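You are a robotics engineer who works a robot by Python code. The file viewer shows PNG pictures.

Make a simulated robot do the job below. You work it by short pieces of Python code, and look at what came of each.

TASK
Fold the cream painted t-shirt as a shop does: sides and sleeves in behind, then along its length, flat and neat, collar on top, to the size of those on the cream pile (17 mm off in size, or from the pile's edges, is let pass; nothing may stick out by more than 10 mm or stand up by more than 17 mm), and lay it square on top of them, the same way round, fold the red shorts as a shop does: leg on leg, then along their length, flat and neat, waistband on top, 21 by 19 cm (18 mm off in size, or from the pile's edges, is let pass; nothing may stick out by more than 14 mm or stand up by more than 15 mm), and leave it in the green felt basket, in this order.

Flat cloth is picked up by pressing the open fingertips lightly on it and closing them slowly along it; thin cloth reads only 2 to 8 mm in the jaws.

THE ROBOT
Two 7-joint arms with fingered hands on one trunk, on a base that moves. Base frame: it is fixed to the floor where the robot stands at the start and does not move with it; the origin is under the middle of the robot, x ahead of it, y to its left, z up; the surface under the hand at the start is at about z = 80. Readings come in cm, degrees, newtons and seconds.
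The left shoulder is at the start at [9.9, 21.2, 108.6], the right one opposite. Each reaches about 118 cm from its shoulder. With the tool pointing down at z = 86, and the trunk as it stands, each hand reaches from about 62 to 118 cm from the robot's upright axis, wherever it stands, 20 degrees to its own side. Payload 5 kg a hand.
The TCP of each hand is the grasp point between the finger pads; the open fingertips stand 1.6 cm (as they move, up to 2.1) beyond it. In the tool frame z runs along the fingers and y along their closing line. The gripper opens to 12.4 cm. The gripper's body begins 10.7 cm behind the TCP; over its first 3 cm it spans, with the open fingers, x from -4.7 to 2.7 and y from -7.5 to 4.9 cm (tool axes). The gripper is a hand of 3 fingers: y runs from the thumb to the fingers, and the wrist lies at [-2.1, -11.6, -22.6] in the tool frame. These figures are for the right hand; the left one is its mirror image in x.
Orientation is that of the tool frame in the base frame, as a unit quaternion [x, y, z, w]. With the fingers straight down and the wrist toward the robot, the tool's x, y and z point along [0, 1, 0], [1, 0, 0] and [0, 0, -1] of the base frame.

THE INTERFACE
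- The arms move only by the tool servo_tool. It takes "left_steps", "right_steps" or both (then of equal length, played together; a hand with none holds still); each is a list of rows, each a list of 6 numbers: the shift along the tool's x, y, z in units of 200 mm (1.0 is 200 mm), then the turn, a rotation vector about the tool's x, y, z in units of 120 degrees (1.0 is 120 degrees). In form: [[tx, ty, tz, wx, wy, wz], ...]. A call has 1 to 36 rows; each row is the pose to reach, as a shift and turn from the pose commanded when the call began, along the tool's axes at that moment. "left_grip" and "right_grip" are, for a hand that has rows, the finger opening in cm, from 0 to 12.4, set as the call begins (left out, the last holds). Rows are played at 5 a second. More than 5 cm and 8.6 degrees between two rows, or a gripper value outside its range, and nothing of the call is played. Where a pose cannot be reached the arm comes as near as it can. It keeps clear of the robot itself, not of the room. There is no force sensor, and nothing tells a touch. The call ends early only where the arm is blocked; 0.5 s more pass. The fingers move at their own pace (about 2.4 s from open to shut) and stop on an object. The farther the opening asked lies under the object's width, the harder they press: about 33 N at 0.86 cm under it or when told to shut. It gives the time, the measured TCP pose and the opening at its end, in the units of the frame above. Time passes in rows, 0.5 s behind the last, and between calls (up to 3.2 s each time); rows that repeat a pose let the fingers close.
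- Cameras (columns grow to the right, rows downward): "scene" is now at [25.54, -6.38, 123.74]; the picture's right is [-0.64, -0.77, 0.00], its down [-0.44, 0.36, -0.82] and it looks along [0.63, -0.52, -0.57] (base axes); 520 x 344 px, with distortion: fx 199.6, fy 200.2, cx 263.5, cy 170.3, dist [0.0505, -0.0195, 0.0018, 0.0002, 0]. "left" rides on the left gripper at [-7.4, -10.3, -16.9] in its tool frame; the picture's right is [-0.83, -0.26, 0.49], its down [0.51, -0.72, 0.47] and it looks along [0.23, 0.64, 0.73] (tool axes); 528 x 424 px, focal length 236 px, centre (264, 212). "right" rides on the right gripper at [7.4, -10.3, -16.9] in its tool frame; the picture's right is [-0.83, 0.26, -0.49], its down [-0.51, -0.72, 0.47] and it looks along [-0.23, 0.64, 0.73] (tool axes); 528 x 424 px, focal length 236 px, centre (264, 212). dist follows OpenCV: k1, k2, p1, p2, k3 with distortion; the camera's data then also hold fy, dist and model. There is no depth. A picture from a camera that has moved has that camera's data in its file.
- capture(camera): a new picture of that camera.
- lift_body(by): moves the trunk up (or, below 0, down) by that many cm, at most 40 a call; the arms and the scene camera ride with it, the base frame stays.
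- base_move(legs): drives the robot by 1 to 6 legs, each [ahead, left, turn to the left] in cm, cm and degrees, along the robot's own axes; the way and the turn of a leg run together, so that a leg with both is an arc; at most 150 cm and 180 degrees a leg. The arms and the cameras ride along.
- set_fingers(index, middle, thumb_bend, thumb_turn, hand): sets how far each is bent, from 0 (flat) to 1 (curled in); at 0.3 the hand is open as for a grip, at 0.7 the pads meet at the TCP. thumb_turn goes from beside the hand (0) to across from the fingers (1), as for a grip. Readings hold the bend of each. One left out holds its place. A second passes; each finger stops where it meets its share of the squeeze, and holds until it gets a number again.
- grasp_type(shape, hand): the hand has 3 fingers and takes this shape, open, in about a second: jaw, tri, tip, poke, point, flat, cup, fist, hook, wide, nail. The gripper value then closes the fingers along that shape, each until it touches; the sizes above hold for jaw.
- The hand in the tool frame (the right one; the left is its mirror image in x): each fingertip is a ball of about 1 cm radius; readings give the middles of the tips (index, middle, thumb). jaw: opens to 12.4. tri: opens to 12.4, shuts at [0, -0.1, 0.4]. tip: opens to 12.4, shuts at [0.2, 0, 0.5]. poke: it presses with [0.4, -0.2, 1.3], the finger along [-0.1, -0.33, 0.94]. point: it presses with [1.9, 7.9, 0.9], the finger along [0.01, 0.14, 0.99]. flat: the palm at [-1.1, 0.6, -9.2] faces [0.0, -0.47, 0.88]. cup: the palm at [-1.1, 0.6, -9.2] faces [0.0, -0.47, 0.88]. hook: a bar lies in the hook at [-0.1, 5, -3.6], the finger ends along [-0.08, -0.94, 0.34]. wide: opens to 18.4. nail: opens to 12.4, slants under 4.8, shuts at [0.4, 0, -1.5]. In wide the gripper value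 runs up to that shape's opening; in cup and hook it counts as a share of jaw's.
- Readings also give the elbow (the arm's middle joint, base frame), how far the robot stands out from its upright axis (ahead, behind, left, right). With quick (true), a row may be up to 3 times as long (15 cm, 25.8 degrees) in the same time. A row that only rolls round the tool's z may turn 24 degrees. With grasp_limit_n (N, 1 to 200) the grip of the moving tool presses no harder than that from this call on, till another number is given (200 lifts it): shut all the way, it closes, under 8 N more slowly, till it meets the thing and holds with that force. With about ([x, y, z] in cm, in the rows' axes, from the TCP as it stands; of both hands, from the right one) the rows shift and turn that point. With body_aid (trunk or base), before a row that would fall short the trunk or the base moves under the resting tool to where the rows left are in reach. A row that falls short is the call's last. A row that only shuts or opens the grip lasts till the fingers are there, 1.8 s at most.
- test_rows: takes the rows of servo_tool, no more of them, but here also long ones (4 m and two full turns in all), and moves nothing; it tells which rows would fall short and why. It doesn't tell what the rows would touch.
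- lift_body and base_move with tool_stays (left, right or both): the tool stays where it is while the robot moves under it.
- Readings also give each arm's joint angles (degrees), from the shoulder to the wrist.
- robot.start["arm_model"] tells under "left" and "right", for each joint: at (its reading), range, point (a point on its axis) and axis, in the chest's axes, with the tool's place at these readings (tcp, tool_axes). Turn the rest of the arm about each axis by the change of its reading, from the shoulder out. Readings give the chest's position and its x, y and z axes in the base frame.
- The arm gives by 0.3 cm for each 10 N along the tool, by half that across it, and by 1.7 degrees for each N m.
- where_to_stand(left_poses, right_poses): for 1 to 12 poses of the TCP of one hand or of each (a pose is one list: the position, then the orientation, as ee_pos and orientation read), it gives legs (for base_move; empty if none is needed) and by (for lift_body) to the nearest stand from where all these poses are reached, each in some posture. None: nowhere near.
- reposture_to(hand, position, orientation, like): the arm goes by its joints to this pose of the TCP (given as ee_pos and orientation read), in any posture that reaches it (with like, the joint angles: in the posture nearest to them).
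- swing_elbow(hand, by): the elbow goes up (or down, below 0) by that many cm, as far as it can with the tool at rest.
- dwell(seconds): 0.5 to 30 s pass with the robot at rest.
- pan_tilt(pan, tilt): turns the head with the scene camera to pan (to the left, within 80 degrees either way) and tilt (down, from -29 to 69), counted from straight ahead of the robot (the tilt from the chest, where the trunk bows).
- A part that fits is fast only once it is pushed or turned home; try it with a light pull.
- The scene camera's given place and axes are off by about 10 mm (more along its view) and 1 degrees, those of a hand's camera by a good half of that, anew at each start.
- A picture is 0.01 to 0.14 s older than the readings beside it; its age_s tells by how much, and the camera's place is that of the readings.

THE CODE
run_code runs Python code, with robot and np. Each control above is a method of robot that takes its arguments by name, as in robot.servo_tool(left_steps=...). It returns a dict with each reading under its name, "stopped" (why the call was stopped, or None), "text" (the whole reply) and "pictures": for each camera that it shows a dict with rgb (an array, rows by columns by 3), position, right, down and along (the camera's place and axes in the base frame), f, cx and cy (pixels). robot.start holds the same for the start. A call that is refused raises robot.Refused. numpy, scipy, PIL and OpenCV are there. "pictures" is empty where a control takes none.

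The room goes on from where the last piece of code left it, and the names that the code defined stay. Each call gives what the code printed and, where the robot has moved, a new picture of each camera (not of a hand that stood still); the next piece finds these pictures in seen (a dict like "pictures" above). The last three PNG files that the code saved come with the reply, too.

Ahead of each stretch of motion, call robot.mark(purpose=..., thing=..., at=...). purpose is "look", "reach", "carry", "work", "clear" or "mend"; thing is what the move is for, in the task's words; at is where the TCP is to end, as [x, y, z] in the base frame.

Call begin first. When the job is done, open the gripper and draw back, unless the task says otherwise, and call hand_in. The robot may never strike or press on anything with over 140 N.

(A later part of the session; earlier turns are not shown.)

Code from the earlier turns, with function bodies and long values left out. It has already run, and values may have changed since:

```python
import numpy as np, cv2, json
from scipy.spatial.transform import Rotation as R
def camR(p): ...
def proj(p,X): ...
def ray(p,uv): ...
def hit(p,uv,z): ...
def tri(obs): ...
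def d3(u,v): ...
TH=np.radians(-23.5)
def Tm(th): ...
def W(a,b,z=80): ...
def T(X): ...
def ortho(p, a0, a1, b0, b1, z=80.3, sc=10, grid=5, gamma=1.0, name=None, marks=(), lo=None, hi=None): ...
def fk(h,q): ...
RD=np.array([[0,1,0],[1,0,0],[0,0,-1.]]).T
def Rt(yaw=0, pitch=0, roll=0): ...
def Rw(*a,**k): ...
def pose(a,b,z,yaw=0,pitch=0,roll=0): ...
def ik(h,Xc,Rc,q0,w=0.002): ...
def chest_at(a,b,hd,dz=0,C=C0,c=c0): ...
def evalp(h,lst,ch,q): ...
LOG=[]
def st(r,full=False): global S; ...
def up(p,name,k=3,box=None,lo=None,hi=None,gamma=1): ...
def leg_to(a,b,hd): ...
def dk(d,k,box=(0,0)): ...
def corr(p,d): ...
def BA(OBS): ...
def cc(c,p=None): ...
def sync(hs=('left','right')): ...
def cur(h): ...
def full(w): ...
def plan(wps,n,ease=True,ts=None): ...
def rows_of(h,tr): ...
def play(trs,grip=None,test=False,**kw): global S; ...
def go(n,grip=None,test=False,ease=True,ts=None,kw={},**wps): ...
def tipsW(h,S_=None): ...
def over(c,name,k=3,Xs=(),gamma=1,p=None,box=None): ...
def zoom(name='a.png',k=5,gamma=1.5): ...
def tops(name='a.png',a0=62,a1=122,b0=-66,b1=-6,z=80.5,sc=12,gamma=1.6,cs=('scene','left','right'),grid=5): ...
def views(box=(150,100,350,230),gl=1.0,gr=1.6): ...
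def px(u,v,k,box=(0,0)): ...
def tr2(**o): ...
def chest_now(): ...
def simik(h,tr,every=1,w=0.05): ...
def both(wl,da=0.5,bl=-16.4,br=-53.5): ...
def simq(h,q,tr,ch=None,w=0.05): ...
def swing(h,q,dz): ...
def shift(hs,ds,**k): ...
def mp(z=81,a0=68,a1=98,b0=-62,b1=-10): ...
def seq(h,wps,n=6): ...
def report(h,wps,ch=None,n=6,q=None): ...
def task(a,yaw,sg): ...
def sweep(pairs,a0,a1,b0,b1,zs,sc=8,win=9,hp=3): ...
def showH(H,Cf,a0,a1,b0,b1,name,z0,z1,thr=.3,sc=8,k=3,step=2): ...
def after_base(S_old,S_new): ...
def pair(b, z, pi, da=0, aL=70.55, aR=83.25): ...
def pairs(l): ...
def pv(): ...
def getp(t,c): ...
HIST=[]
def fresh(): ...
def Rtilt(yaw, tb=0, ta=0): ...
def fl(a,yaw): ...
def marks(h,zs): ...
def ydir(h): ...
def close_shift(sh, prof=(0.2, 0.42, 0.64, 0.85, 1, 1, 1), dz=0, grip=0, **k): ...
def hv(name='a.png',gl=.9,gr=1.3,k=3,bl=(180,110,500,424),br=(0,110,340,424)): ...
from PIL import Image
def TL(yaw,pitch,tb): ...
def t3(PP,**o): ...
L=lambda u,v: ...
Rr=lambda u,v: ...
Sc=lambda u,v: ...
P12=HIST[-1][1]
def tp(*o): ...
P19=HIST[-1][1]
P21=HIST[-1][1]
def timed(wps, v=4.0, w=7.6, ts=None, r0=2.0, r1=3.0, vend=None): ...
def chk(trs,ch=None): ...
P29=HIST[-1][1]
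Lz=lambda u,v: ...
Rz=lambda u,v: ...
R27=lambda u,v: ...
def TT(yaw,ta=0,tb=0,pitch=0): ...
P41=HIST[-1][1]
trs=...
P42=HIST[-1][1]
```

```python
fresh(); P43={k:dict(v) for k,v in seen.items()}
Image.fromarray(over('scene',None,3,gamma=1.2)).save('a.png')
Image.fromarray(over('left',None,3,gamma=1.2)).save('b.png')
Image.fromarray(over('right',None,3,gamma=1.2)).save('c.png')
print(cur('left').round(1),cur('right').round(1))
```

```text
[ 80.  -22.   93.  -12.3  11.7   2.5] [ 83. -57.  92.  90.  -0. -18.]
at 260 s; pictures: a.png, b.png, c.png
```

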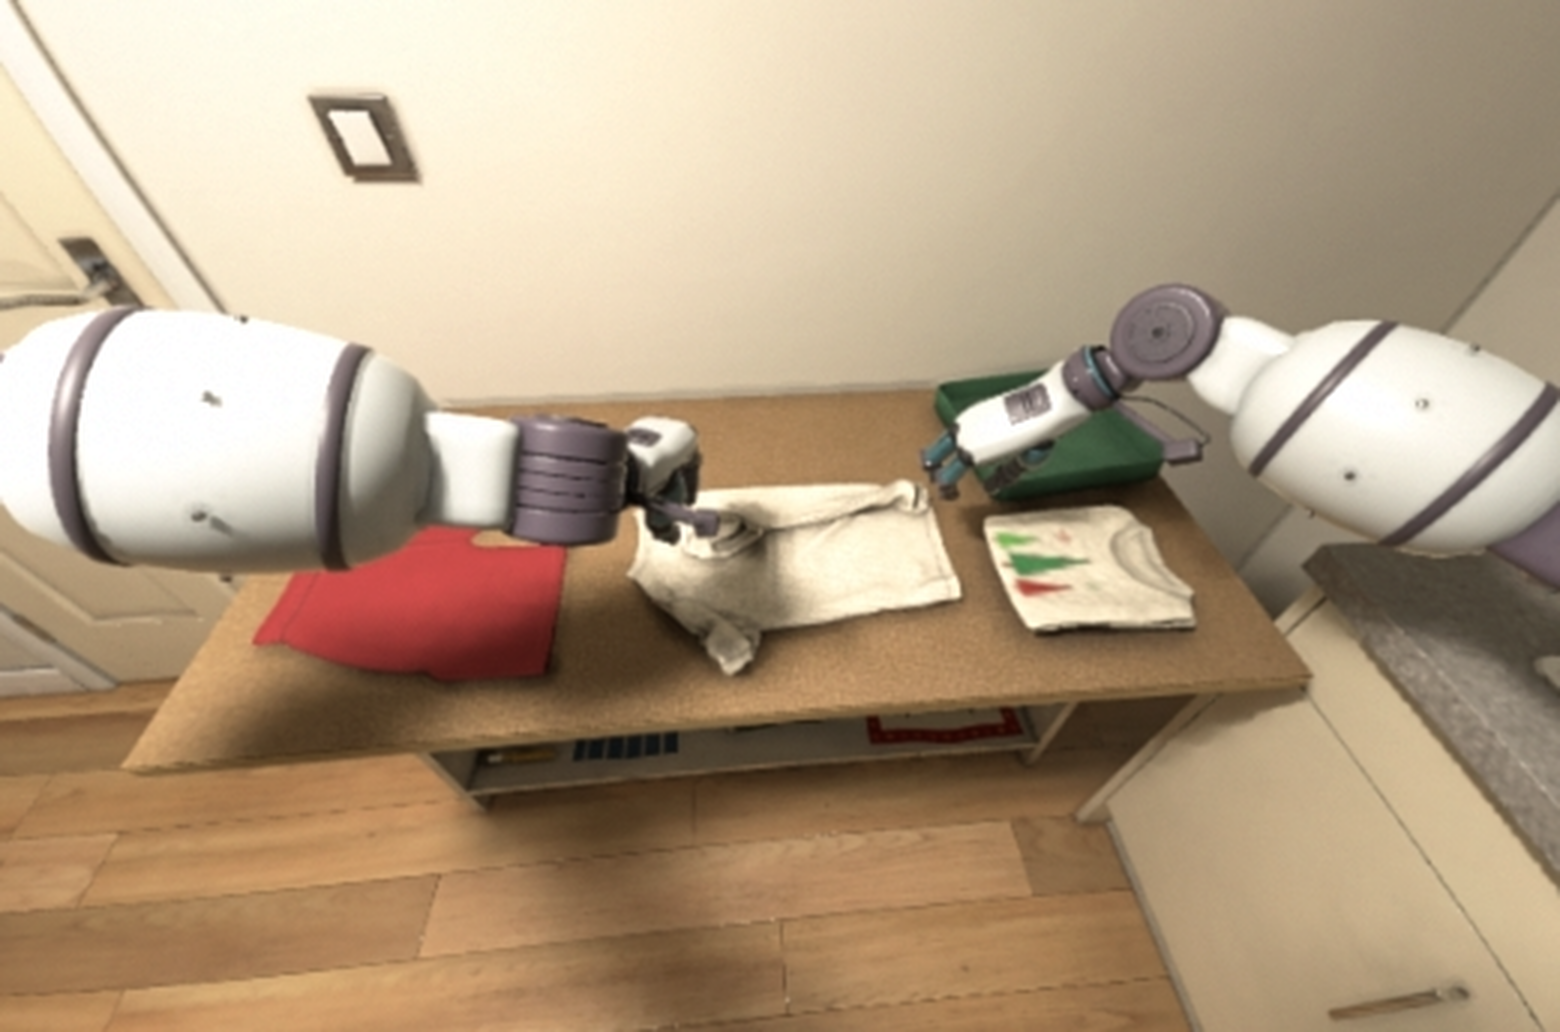

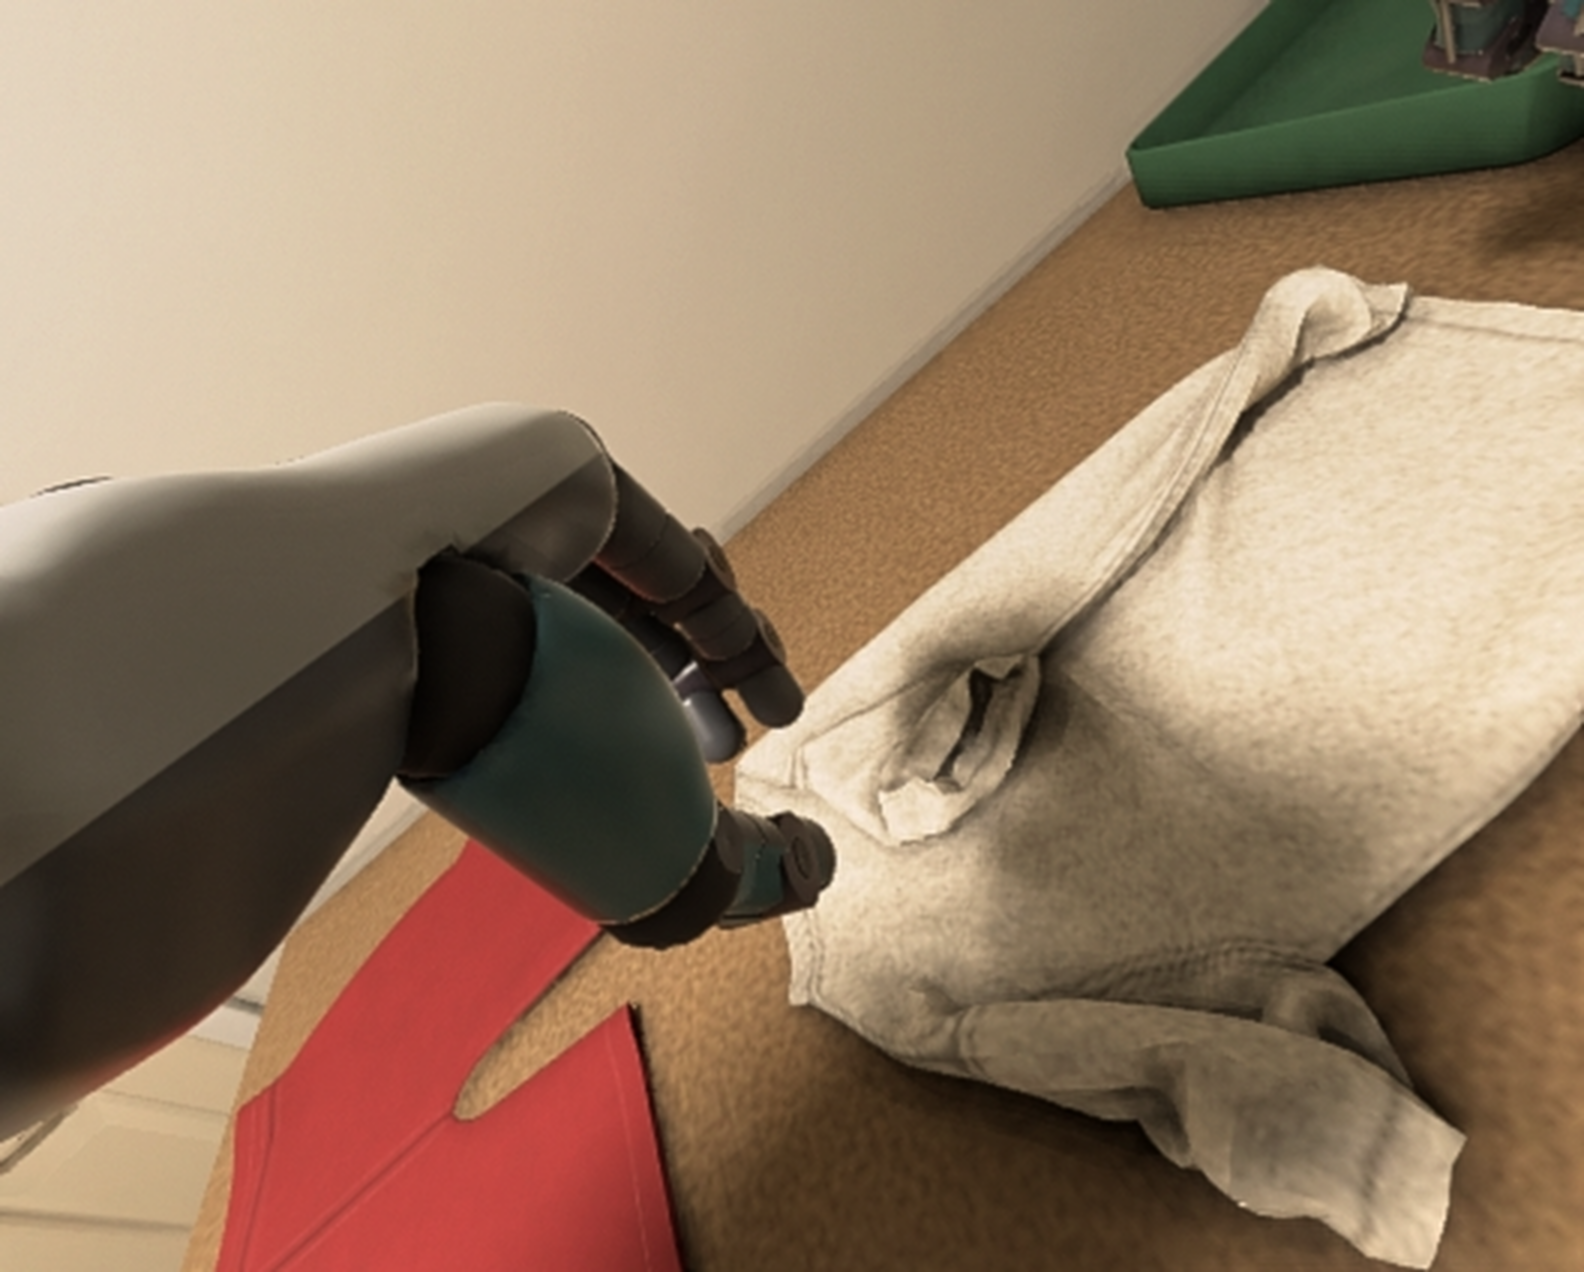

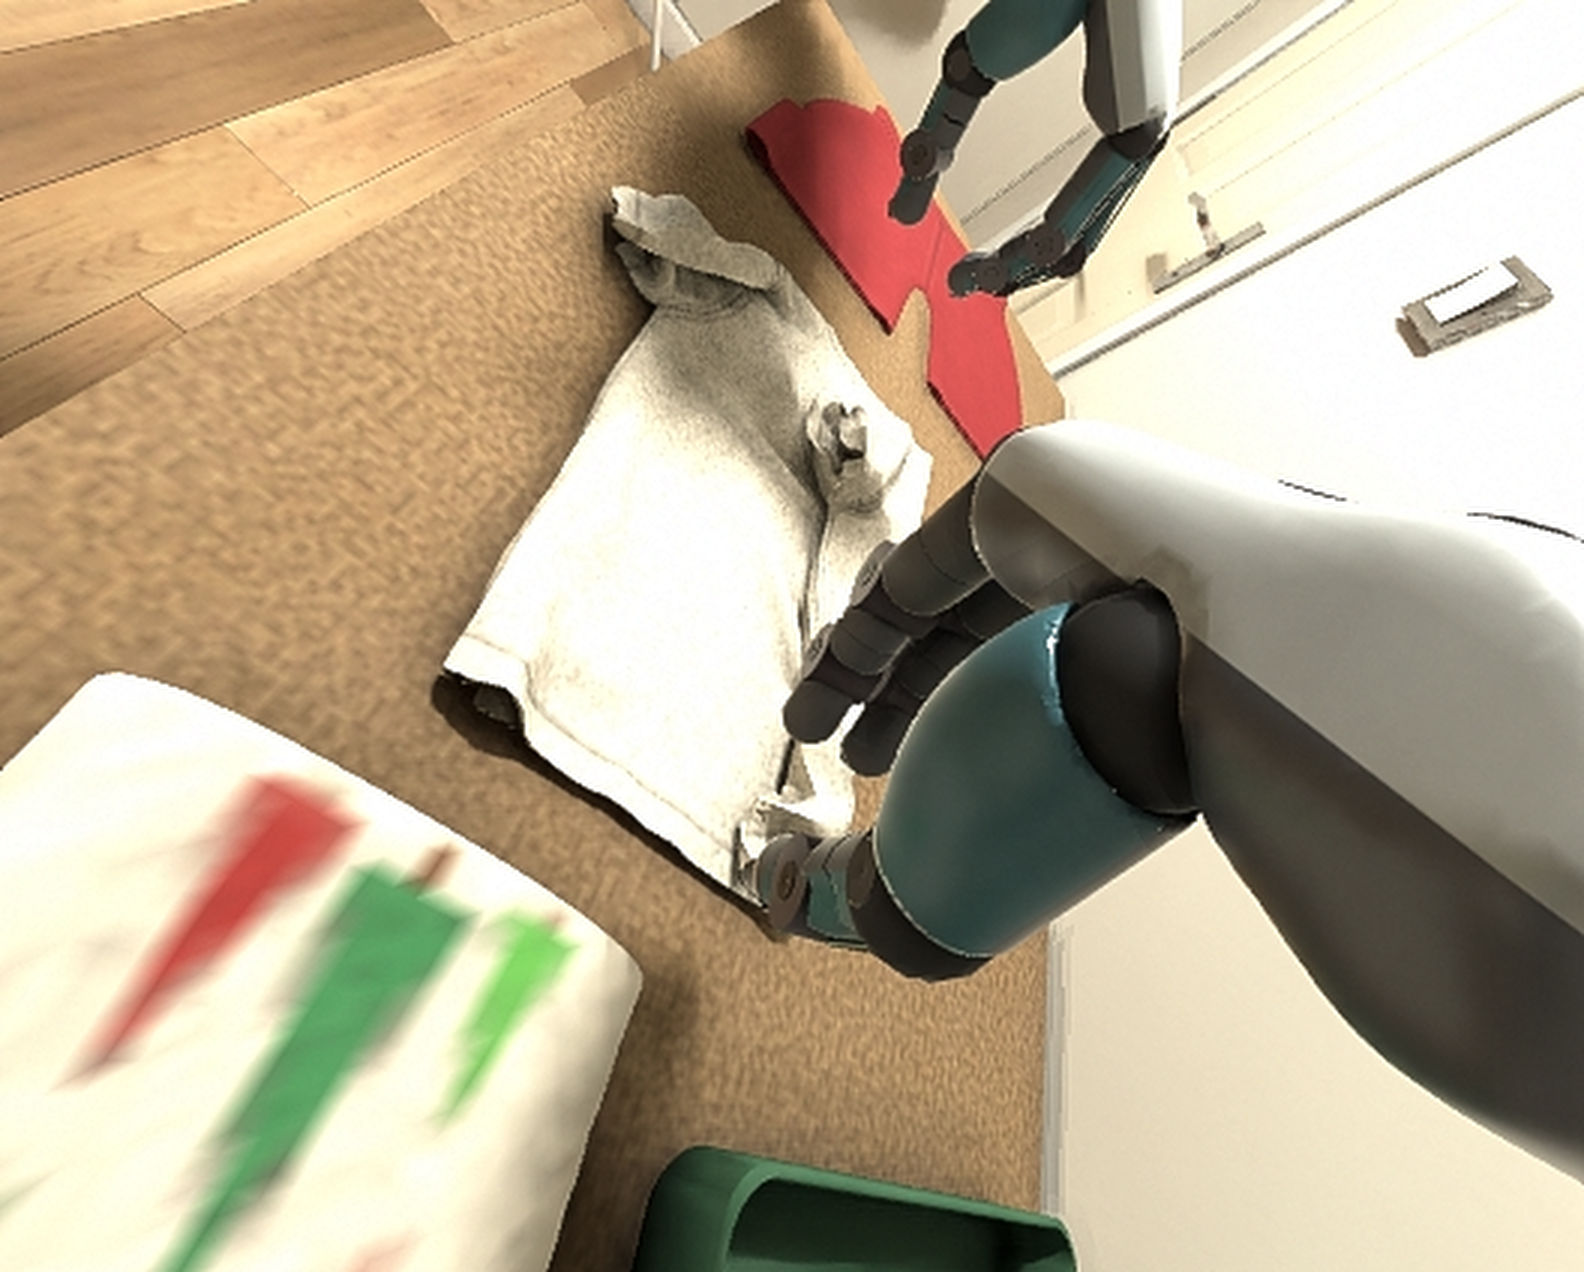

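```python
ims=[ortho(cc(c,P43[c]),62,100,-62,-8,z=81.2,sc=16,grid=2,gamma=g) for c,g in (('scene',1.5),('left',1.3),('right',2.2))]
Image.fromarray(np.vstack(ims)).save('a.png')
Image.fromarray(over('right',None,10,gamma=2.0,p=P43['right'],box=(135,190,295,320))).save('b.png')
Image.fromarray(over('left',None,6,gamma=1.2,p=P43['left'],box=(235,70,528,424))).resize((1465,1770)).save('c.png')
```

```text
at 260 s; pictures: a.png, b.png, c.png
```

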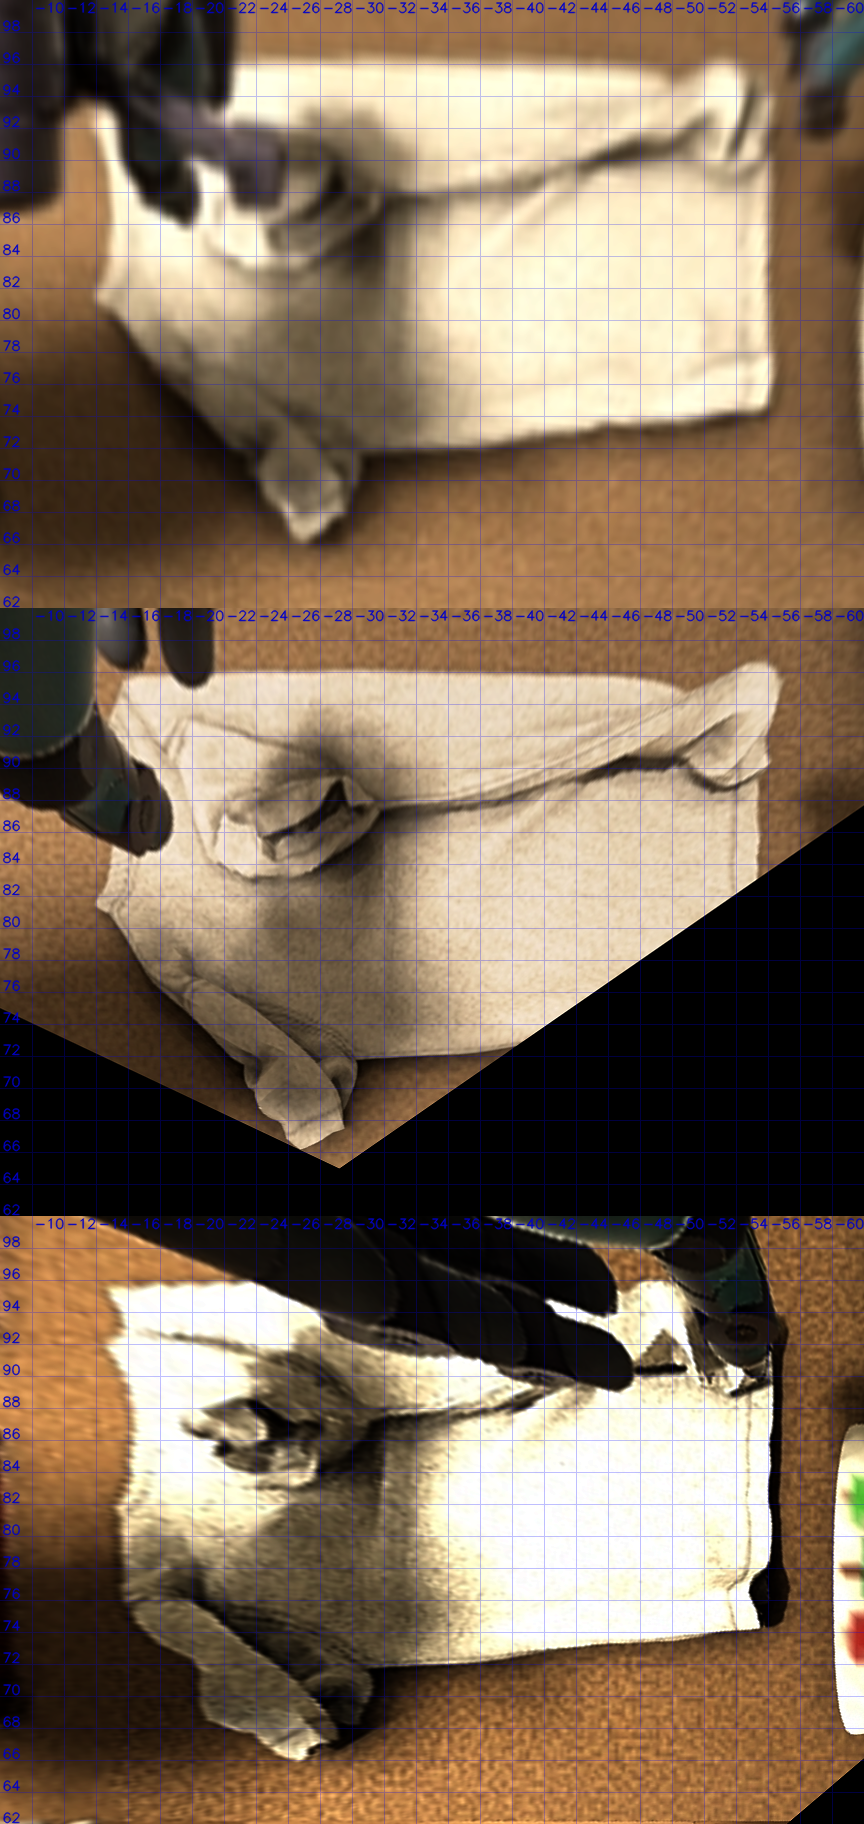

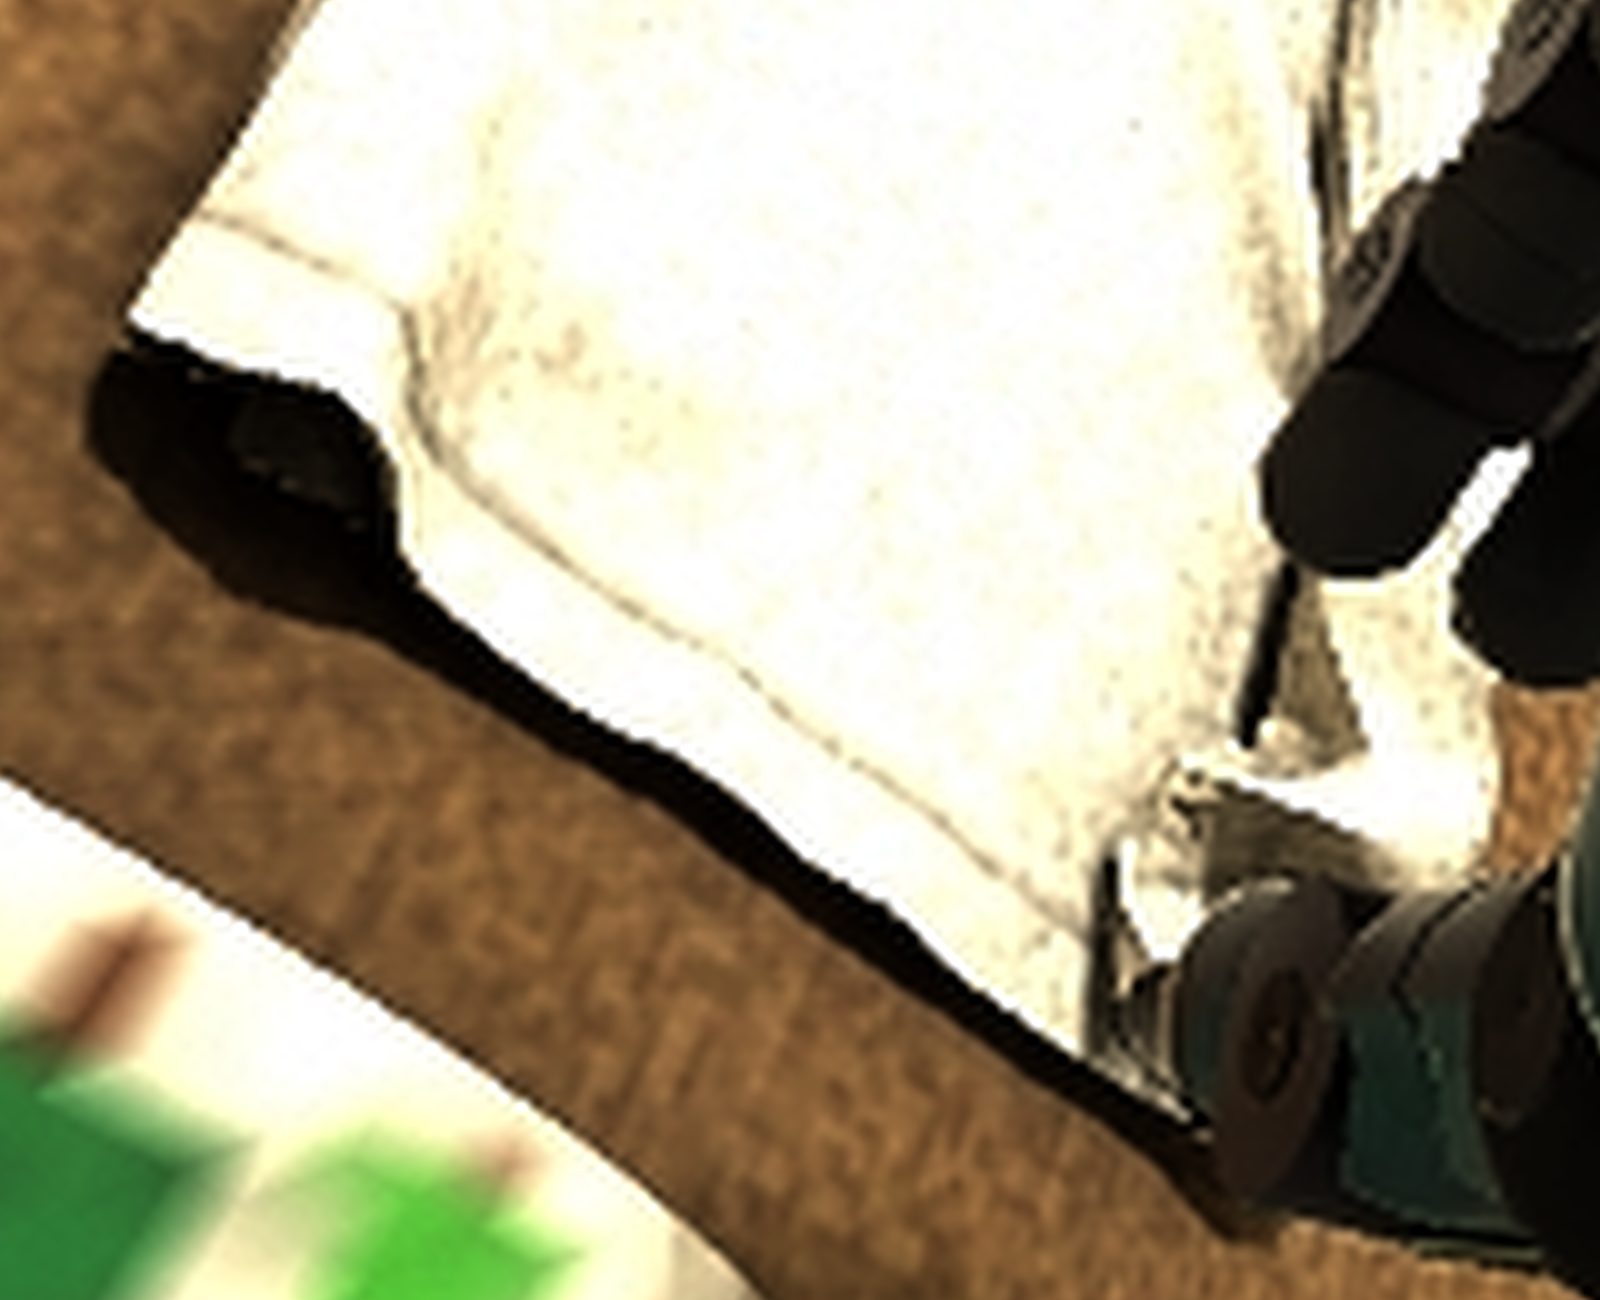

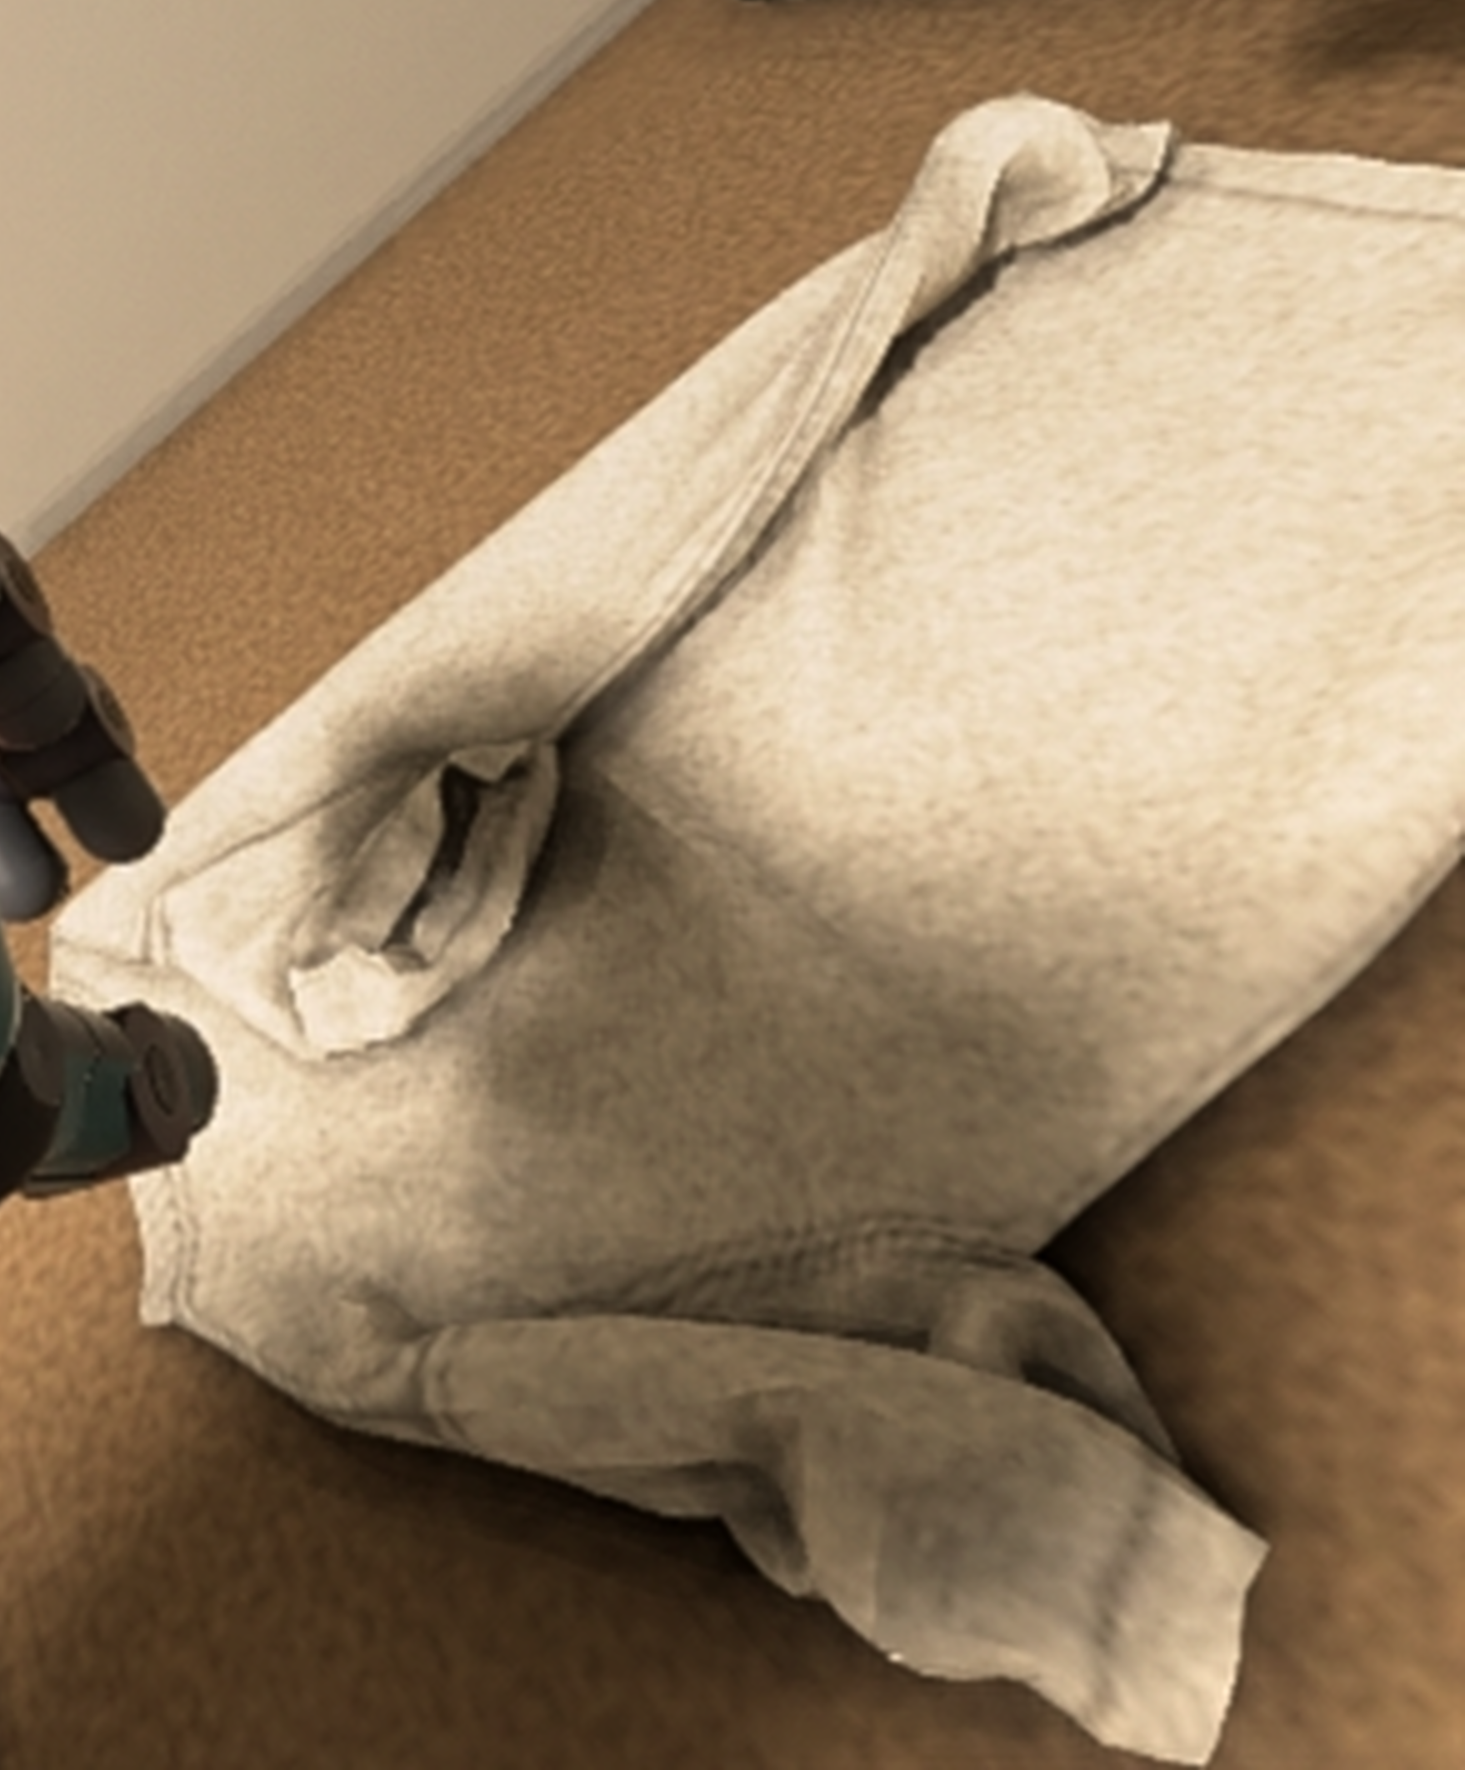

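```python
def curS(r,h):
    M=Tm(TH).T@R.from_quat(r[h+'_orientation']).as_matrix(); e=R.from_matrix(RD.T@M).as_euler('ZXY',degrees=True)
    return np.r_[T(np.array(r[h+'_ee_pos'])),-e[0],-e[1],e[2]]
for i in range(len(LOG)-42,len(LOG)):
    r=LOG[i]
    print(i,round(r['t'],1),'L',curS(r,'left').round(1).tolist(),r['left_gripper_width'],'R',curS(r,'right').round(1).tolist(),r['right_gripper_width'])
print([round(h[0],1) for h in HIST[-25:]])
```

```text
46 144.1 L [69.4, -79.2, 88.1, -25.1, 13.9, 0.0] 0.01 R [84.8, -77.6, 86.4, 29.9, -2.3, 0.1] 4.41
47 146.1 L [69.4, -79.2, 88.1, -25.1, 13.9, 0.0] 0.01 R [83.0, -78.6, 86.4, 29.9, -2.3, 0.1] 0.0
48 148.5 L [69.3, -74.8, 95.2, -25.1, 12.1, -0.1] 0.01 R [85.3, -74.4, 95.0, 25.0, -5.9, 0.2] 0.0
49 152.6 L [70.4, -44.0, 88.5, -12.4, 23.9, -41.5] 0.01 R [87.2, -44.1, 88.5, 15.1, -21.1, -40.2] 0.0
50 155.1 L [70.5, -26.4, 88.5, -12.1, 24.1, -41.5] 0.01 R [87.2, -26.1, 88.6, 15.1, -21.2, -40.0] 0.0
51 157.6 L [70.6, -23.7, 91.5, -1.2, 27.0, -67.8] 0.01 R [87.4, -24.0, 91.3, 12.9, -28.1, -63.1] 0.0
52 160.1 L [69.4, -12.9, 97.4, -11.2, 20.7, -41.7] 3.5 R [87.9, -15.1, 98.8, 20.0, -18.4, -39.3] 3.56
53 164.2 L [79.2, -31.1, 86.6, -0.4, 0.7, 17.8] 8.57 R [84.3, -56.1, 92.0, 0.1, -0.1, -0.1] 3.56
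54 167.4 L [79.1, -16.9, 85.2, -0.2, 1.0, 7.8] 8.57 R [84.2, -56.1, 92.0, 0.1, -0.1, -0.1] 3.56
55 169.5 L [80.1, -7.9, 95.2, -9.9, 0.8, -0.2] 4.56 R [84.2, -56.1, 92.0, 0.1, -0.1, -0.1] 3.56
56 172.3 L [67.8, -32.2, 86.4, -0.3, 10.6, 0.2] 4.95 R [85.5, -28.6, 89.2, 17.8, -0.2, -0.2] 4.1
57 173.8 L [67.6, -32.3, 82.3, -0.3, 10.6, 0.2] 4.95 R [85.3, -28.5, 85.1, 17.8, -0.2, -0.2] 4.1
58 175.9 L [65.2, -32.3, 82.0, -0.3, 10.6, 0.2] 0.02 R [85.3, -28.5, 85.1, 17.8, -0.2, -0.2] 0.01
59 180.7 L [57.5, -21.3, 86.9, -48.3, -6.0, 0.0] 0.02 R [100.6, -21.6, 86.9, 58.1, 0.1, -0.1] 0.01
60 185.5 L [68.1, -30.0, 85.4, -5.0, 0.9, -0.0] 3.62 R [100.6, -21.6, 86.9, 58.0, 0.1, -0.2] 0.01
61 186.6 L [67.8, -30.4, 81.8, -5.0, 1.2, -0.0] 3.61 R [100.6, -21.6, 86.9, 58.0, 0.1, -0.2] 0.01
62 188.5 L [67.1, -30.3, 82.0, -5.2, 1.0, 0.1] 0.0 R [100.6, -21.6, 86.9, 58.0, 0.1, -0.2] 0.01
63 191.7 L [61.6, -19.9, 86.0, -42.1, -4.2, -0.0] 0.0 R [104.2, -23.0, 85.6, 58.1, 0.1, -0.1] 0.01
64 194.0 L [69.1, -25.4, 87.6, -14.9, 0.9, -0.0] 5.4 R [104.3, -23.0, 85.6, 58.0, -0.0, -0.2] 0.01
65 198.1 L [71.3, -26.0, 81.9, -98.1, 1.0, -0.1] 5.46 R [104.2, -23.1, 85.6, 58.0, -0.0, -0.2] 0.01
66 200.4 L [71.3, -24.9, 81.9, -98.1, 1.1, 0.1] 0.27 R [104.2, -23.1, 85.6, 58.0, -0.0, -0.2] 0.01
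67 203.8 L [64.4, -20.4, 88.0, -115.8, -2.8, -0.4] 0.0 R [104.1, -23.1, 87.3, 58.0, 0.1, -0.1] 0.01
68 206.0 L [68.1, -21.3, 83.4, -115.8, -2.8, -0.4] 0.0 R [107.4, -26.6, 83.6, 58.0, 0.1, -0.1] 0.01
69 209.1 L [67.5, -24.9, 92.1, -105.2, -8.1, -0.3] 4.13 R [105.0, -31.2, 92.5, 55.1, -0.3, -0.2] 4.0
70 211.4 L [74.6, -41.5, 86.6, -88.3, 0.7, -0.2] 2.01 R [96.1, -46.2, 86.6, 83.0, -0.0, -0.4] 4.0
71 212.9 L [75.7, -41.5, 81.7, -88.4, 0.8, -0.1] 2.02 R [96.9, -45.5, 81.8, 83.0, -0.0, -0.4] 4.04
72 214.8 L [75.7, -41.5, 81.7, -88.2, 1.1, -0.3] 2.16 R [96.5, -47.4, 81.9, 83.0, -0.0, -0.4] 0.0
73 218.6 L [78.9, -52.9, 81.7, -90.2, 1.1, -0.2] 1.76 R [100.1, -51.6, 82.4, 89.7, -0.2, -0.2] 0.0
74 222.2 L [104.1, -24.5, 89.9, -40.1, 0.8, -0.1] 3.83 R [100.0, -51.8, 82.2, 90.2, -0.3, -0.2] 0.0
75 224.2 L [107.9, -28.3, 82.2, -40.2, 6.5, 0.0] 3.89 R [100.0, -51.7, 82.3, 90.2, -0.3, -0.2] 0.0
76 226.5 L [112.3, -24.3, 82.2, -40.0, 6.8, -0.1] 4.05 R [100.1, -51.7, 82.4, 90.2, -0.3, -0.2] 0.0
77 231.7 L [108.0, -22.8, 88.1, -30.1, 0.8, -0.1] 4.85 R [100.2, -51.7, 82.4, 90.2, -0.3, -0.2] 0.0
78 233.8 L [105.3, -23.9, 81.8, -10.3, 0.8, -0.0] 4.9 R [100.1, -51.7, 82.4, 90.2, -0.3, -0.2] 0.0
79 235.5 L [107.5, -24.4, 81.6, -10.3, 0.7, 0.1] 9.77 R [100.2, -51.7, 82.4, 90.2, -0.3, -0.2] 0.0
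80 236.9 L [107.5, -24.1, 84.5, -11.1, 0.9, 0.0] 9.58 R [100.3, -51.7, 82.3, 90.2, -0.3, -0.1] 0.0
81 238.4 L [107.6, -24.7, 84.5, -13.9, 0.8, 0.1] 3.98 R [100.2, -51.7, 82.4, 90.2, -0.3, -0.2] 0.0
82 239.8 L [107.6, -24.5, 81.8, -13.9, 0.8, 0.1] 3.95 R [100.2, -51.7, 82.4, 90.2, -0.3, -0.2] 0.0
83 241.8 L [106.4, -24.3, 81.9, -13.9, 0.8, 0.1] 0.16 R [100.2, -51.7, 82.4, 90.2, -0.3, -0.2] 0.0
84 245.0 L [101.4, -24.2, 88.7, -8.2, 11.7, 1.6] 0.01 R [98.0, -51.7, 85.6, 90.0, -0.3, -18.3] 0.0
85 251.2 L [86.9, -24.3, 84.4, -6.6, 39.5, 4.0] 0.01 R [90.2, -52.2, 83.9, 89.9, -0.4, -49.9] 0.0
86 255.7 L [85.1, -24.3, 83.2, -6.5, 41.6, 4.0] 0.01 R [89.7, -52.2, 83.4, 89.9, -0.4, -49.9] 0.0
87 259.9 L [80.0, -21.9, 93.1, -12.5, 11.7, 2.5] 3.04 R [83.1, -57.1, 92.0, 90.0, -0.2, -18.1] 3.15
[191.7, 194.0, 198.1, 200.4, 203.8, 206.0, 209.1, 209.1, 211.4, 214.8, 218.6, 222.2, 224.2, 226.5, 231.7, 233.8, 235.5, 239.8, 241.8, 245.0, 251.2, 255.7, 259.9, 259.9, 259.9]
at 260 s; pictures: none, as the robot has not moved
```

```python
Image.fromarray(over('left',None,16,gamma=1.2,p=P43['left'],box=(255,195,360,295))).save('a.png')
Image.fromarray(over('right',None,22,gamma=1.5,p=P43['right'],box=(255,120,320,185))).save('b.png')
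Image.fromarray(over('right',None,22,gamma=1.1,p=P43['right'],box=(195,50,275,120))).save('c.png')
for c in ('left','right','scene'): print(c,T(cc(c,P43[c])['position']).round(1))
```

```text
left [ 64.7 -26.8 107.1]
right [ 70.3 -67.4 106.1]
scene [ 32.2 -30.3 142.8]
at 260 s; pictures: a.png, b.png, c.png
```

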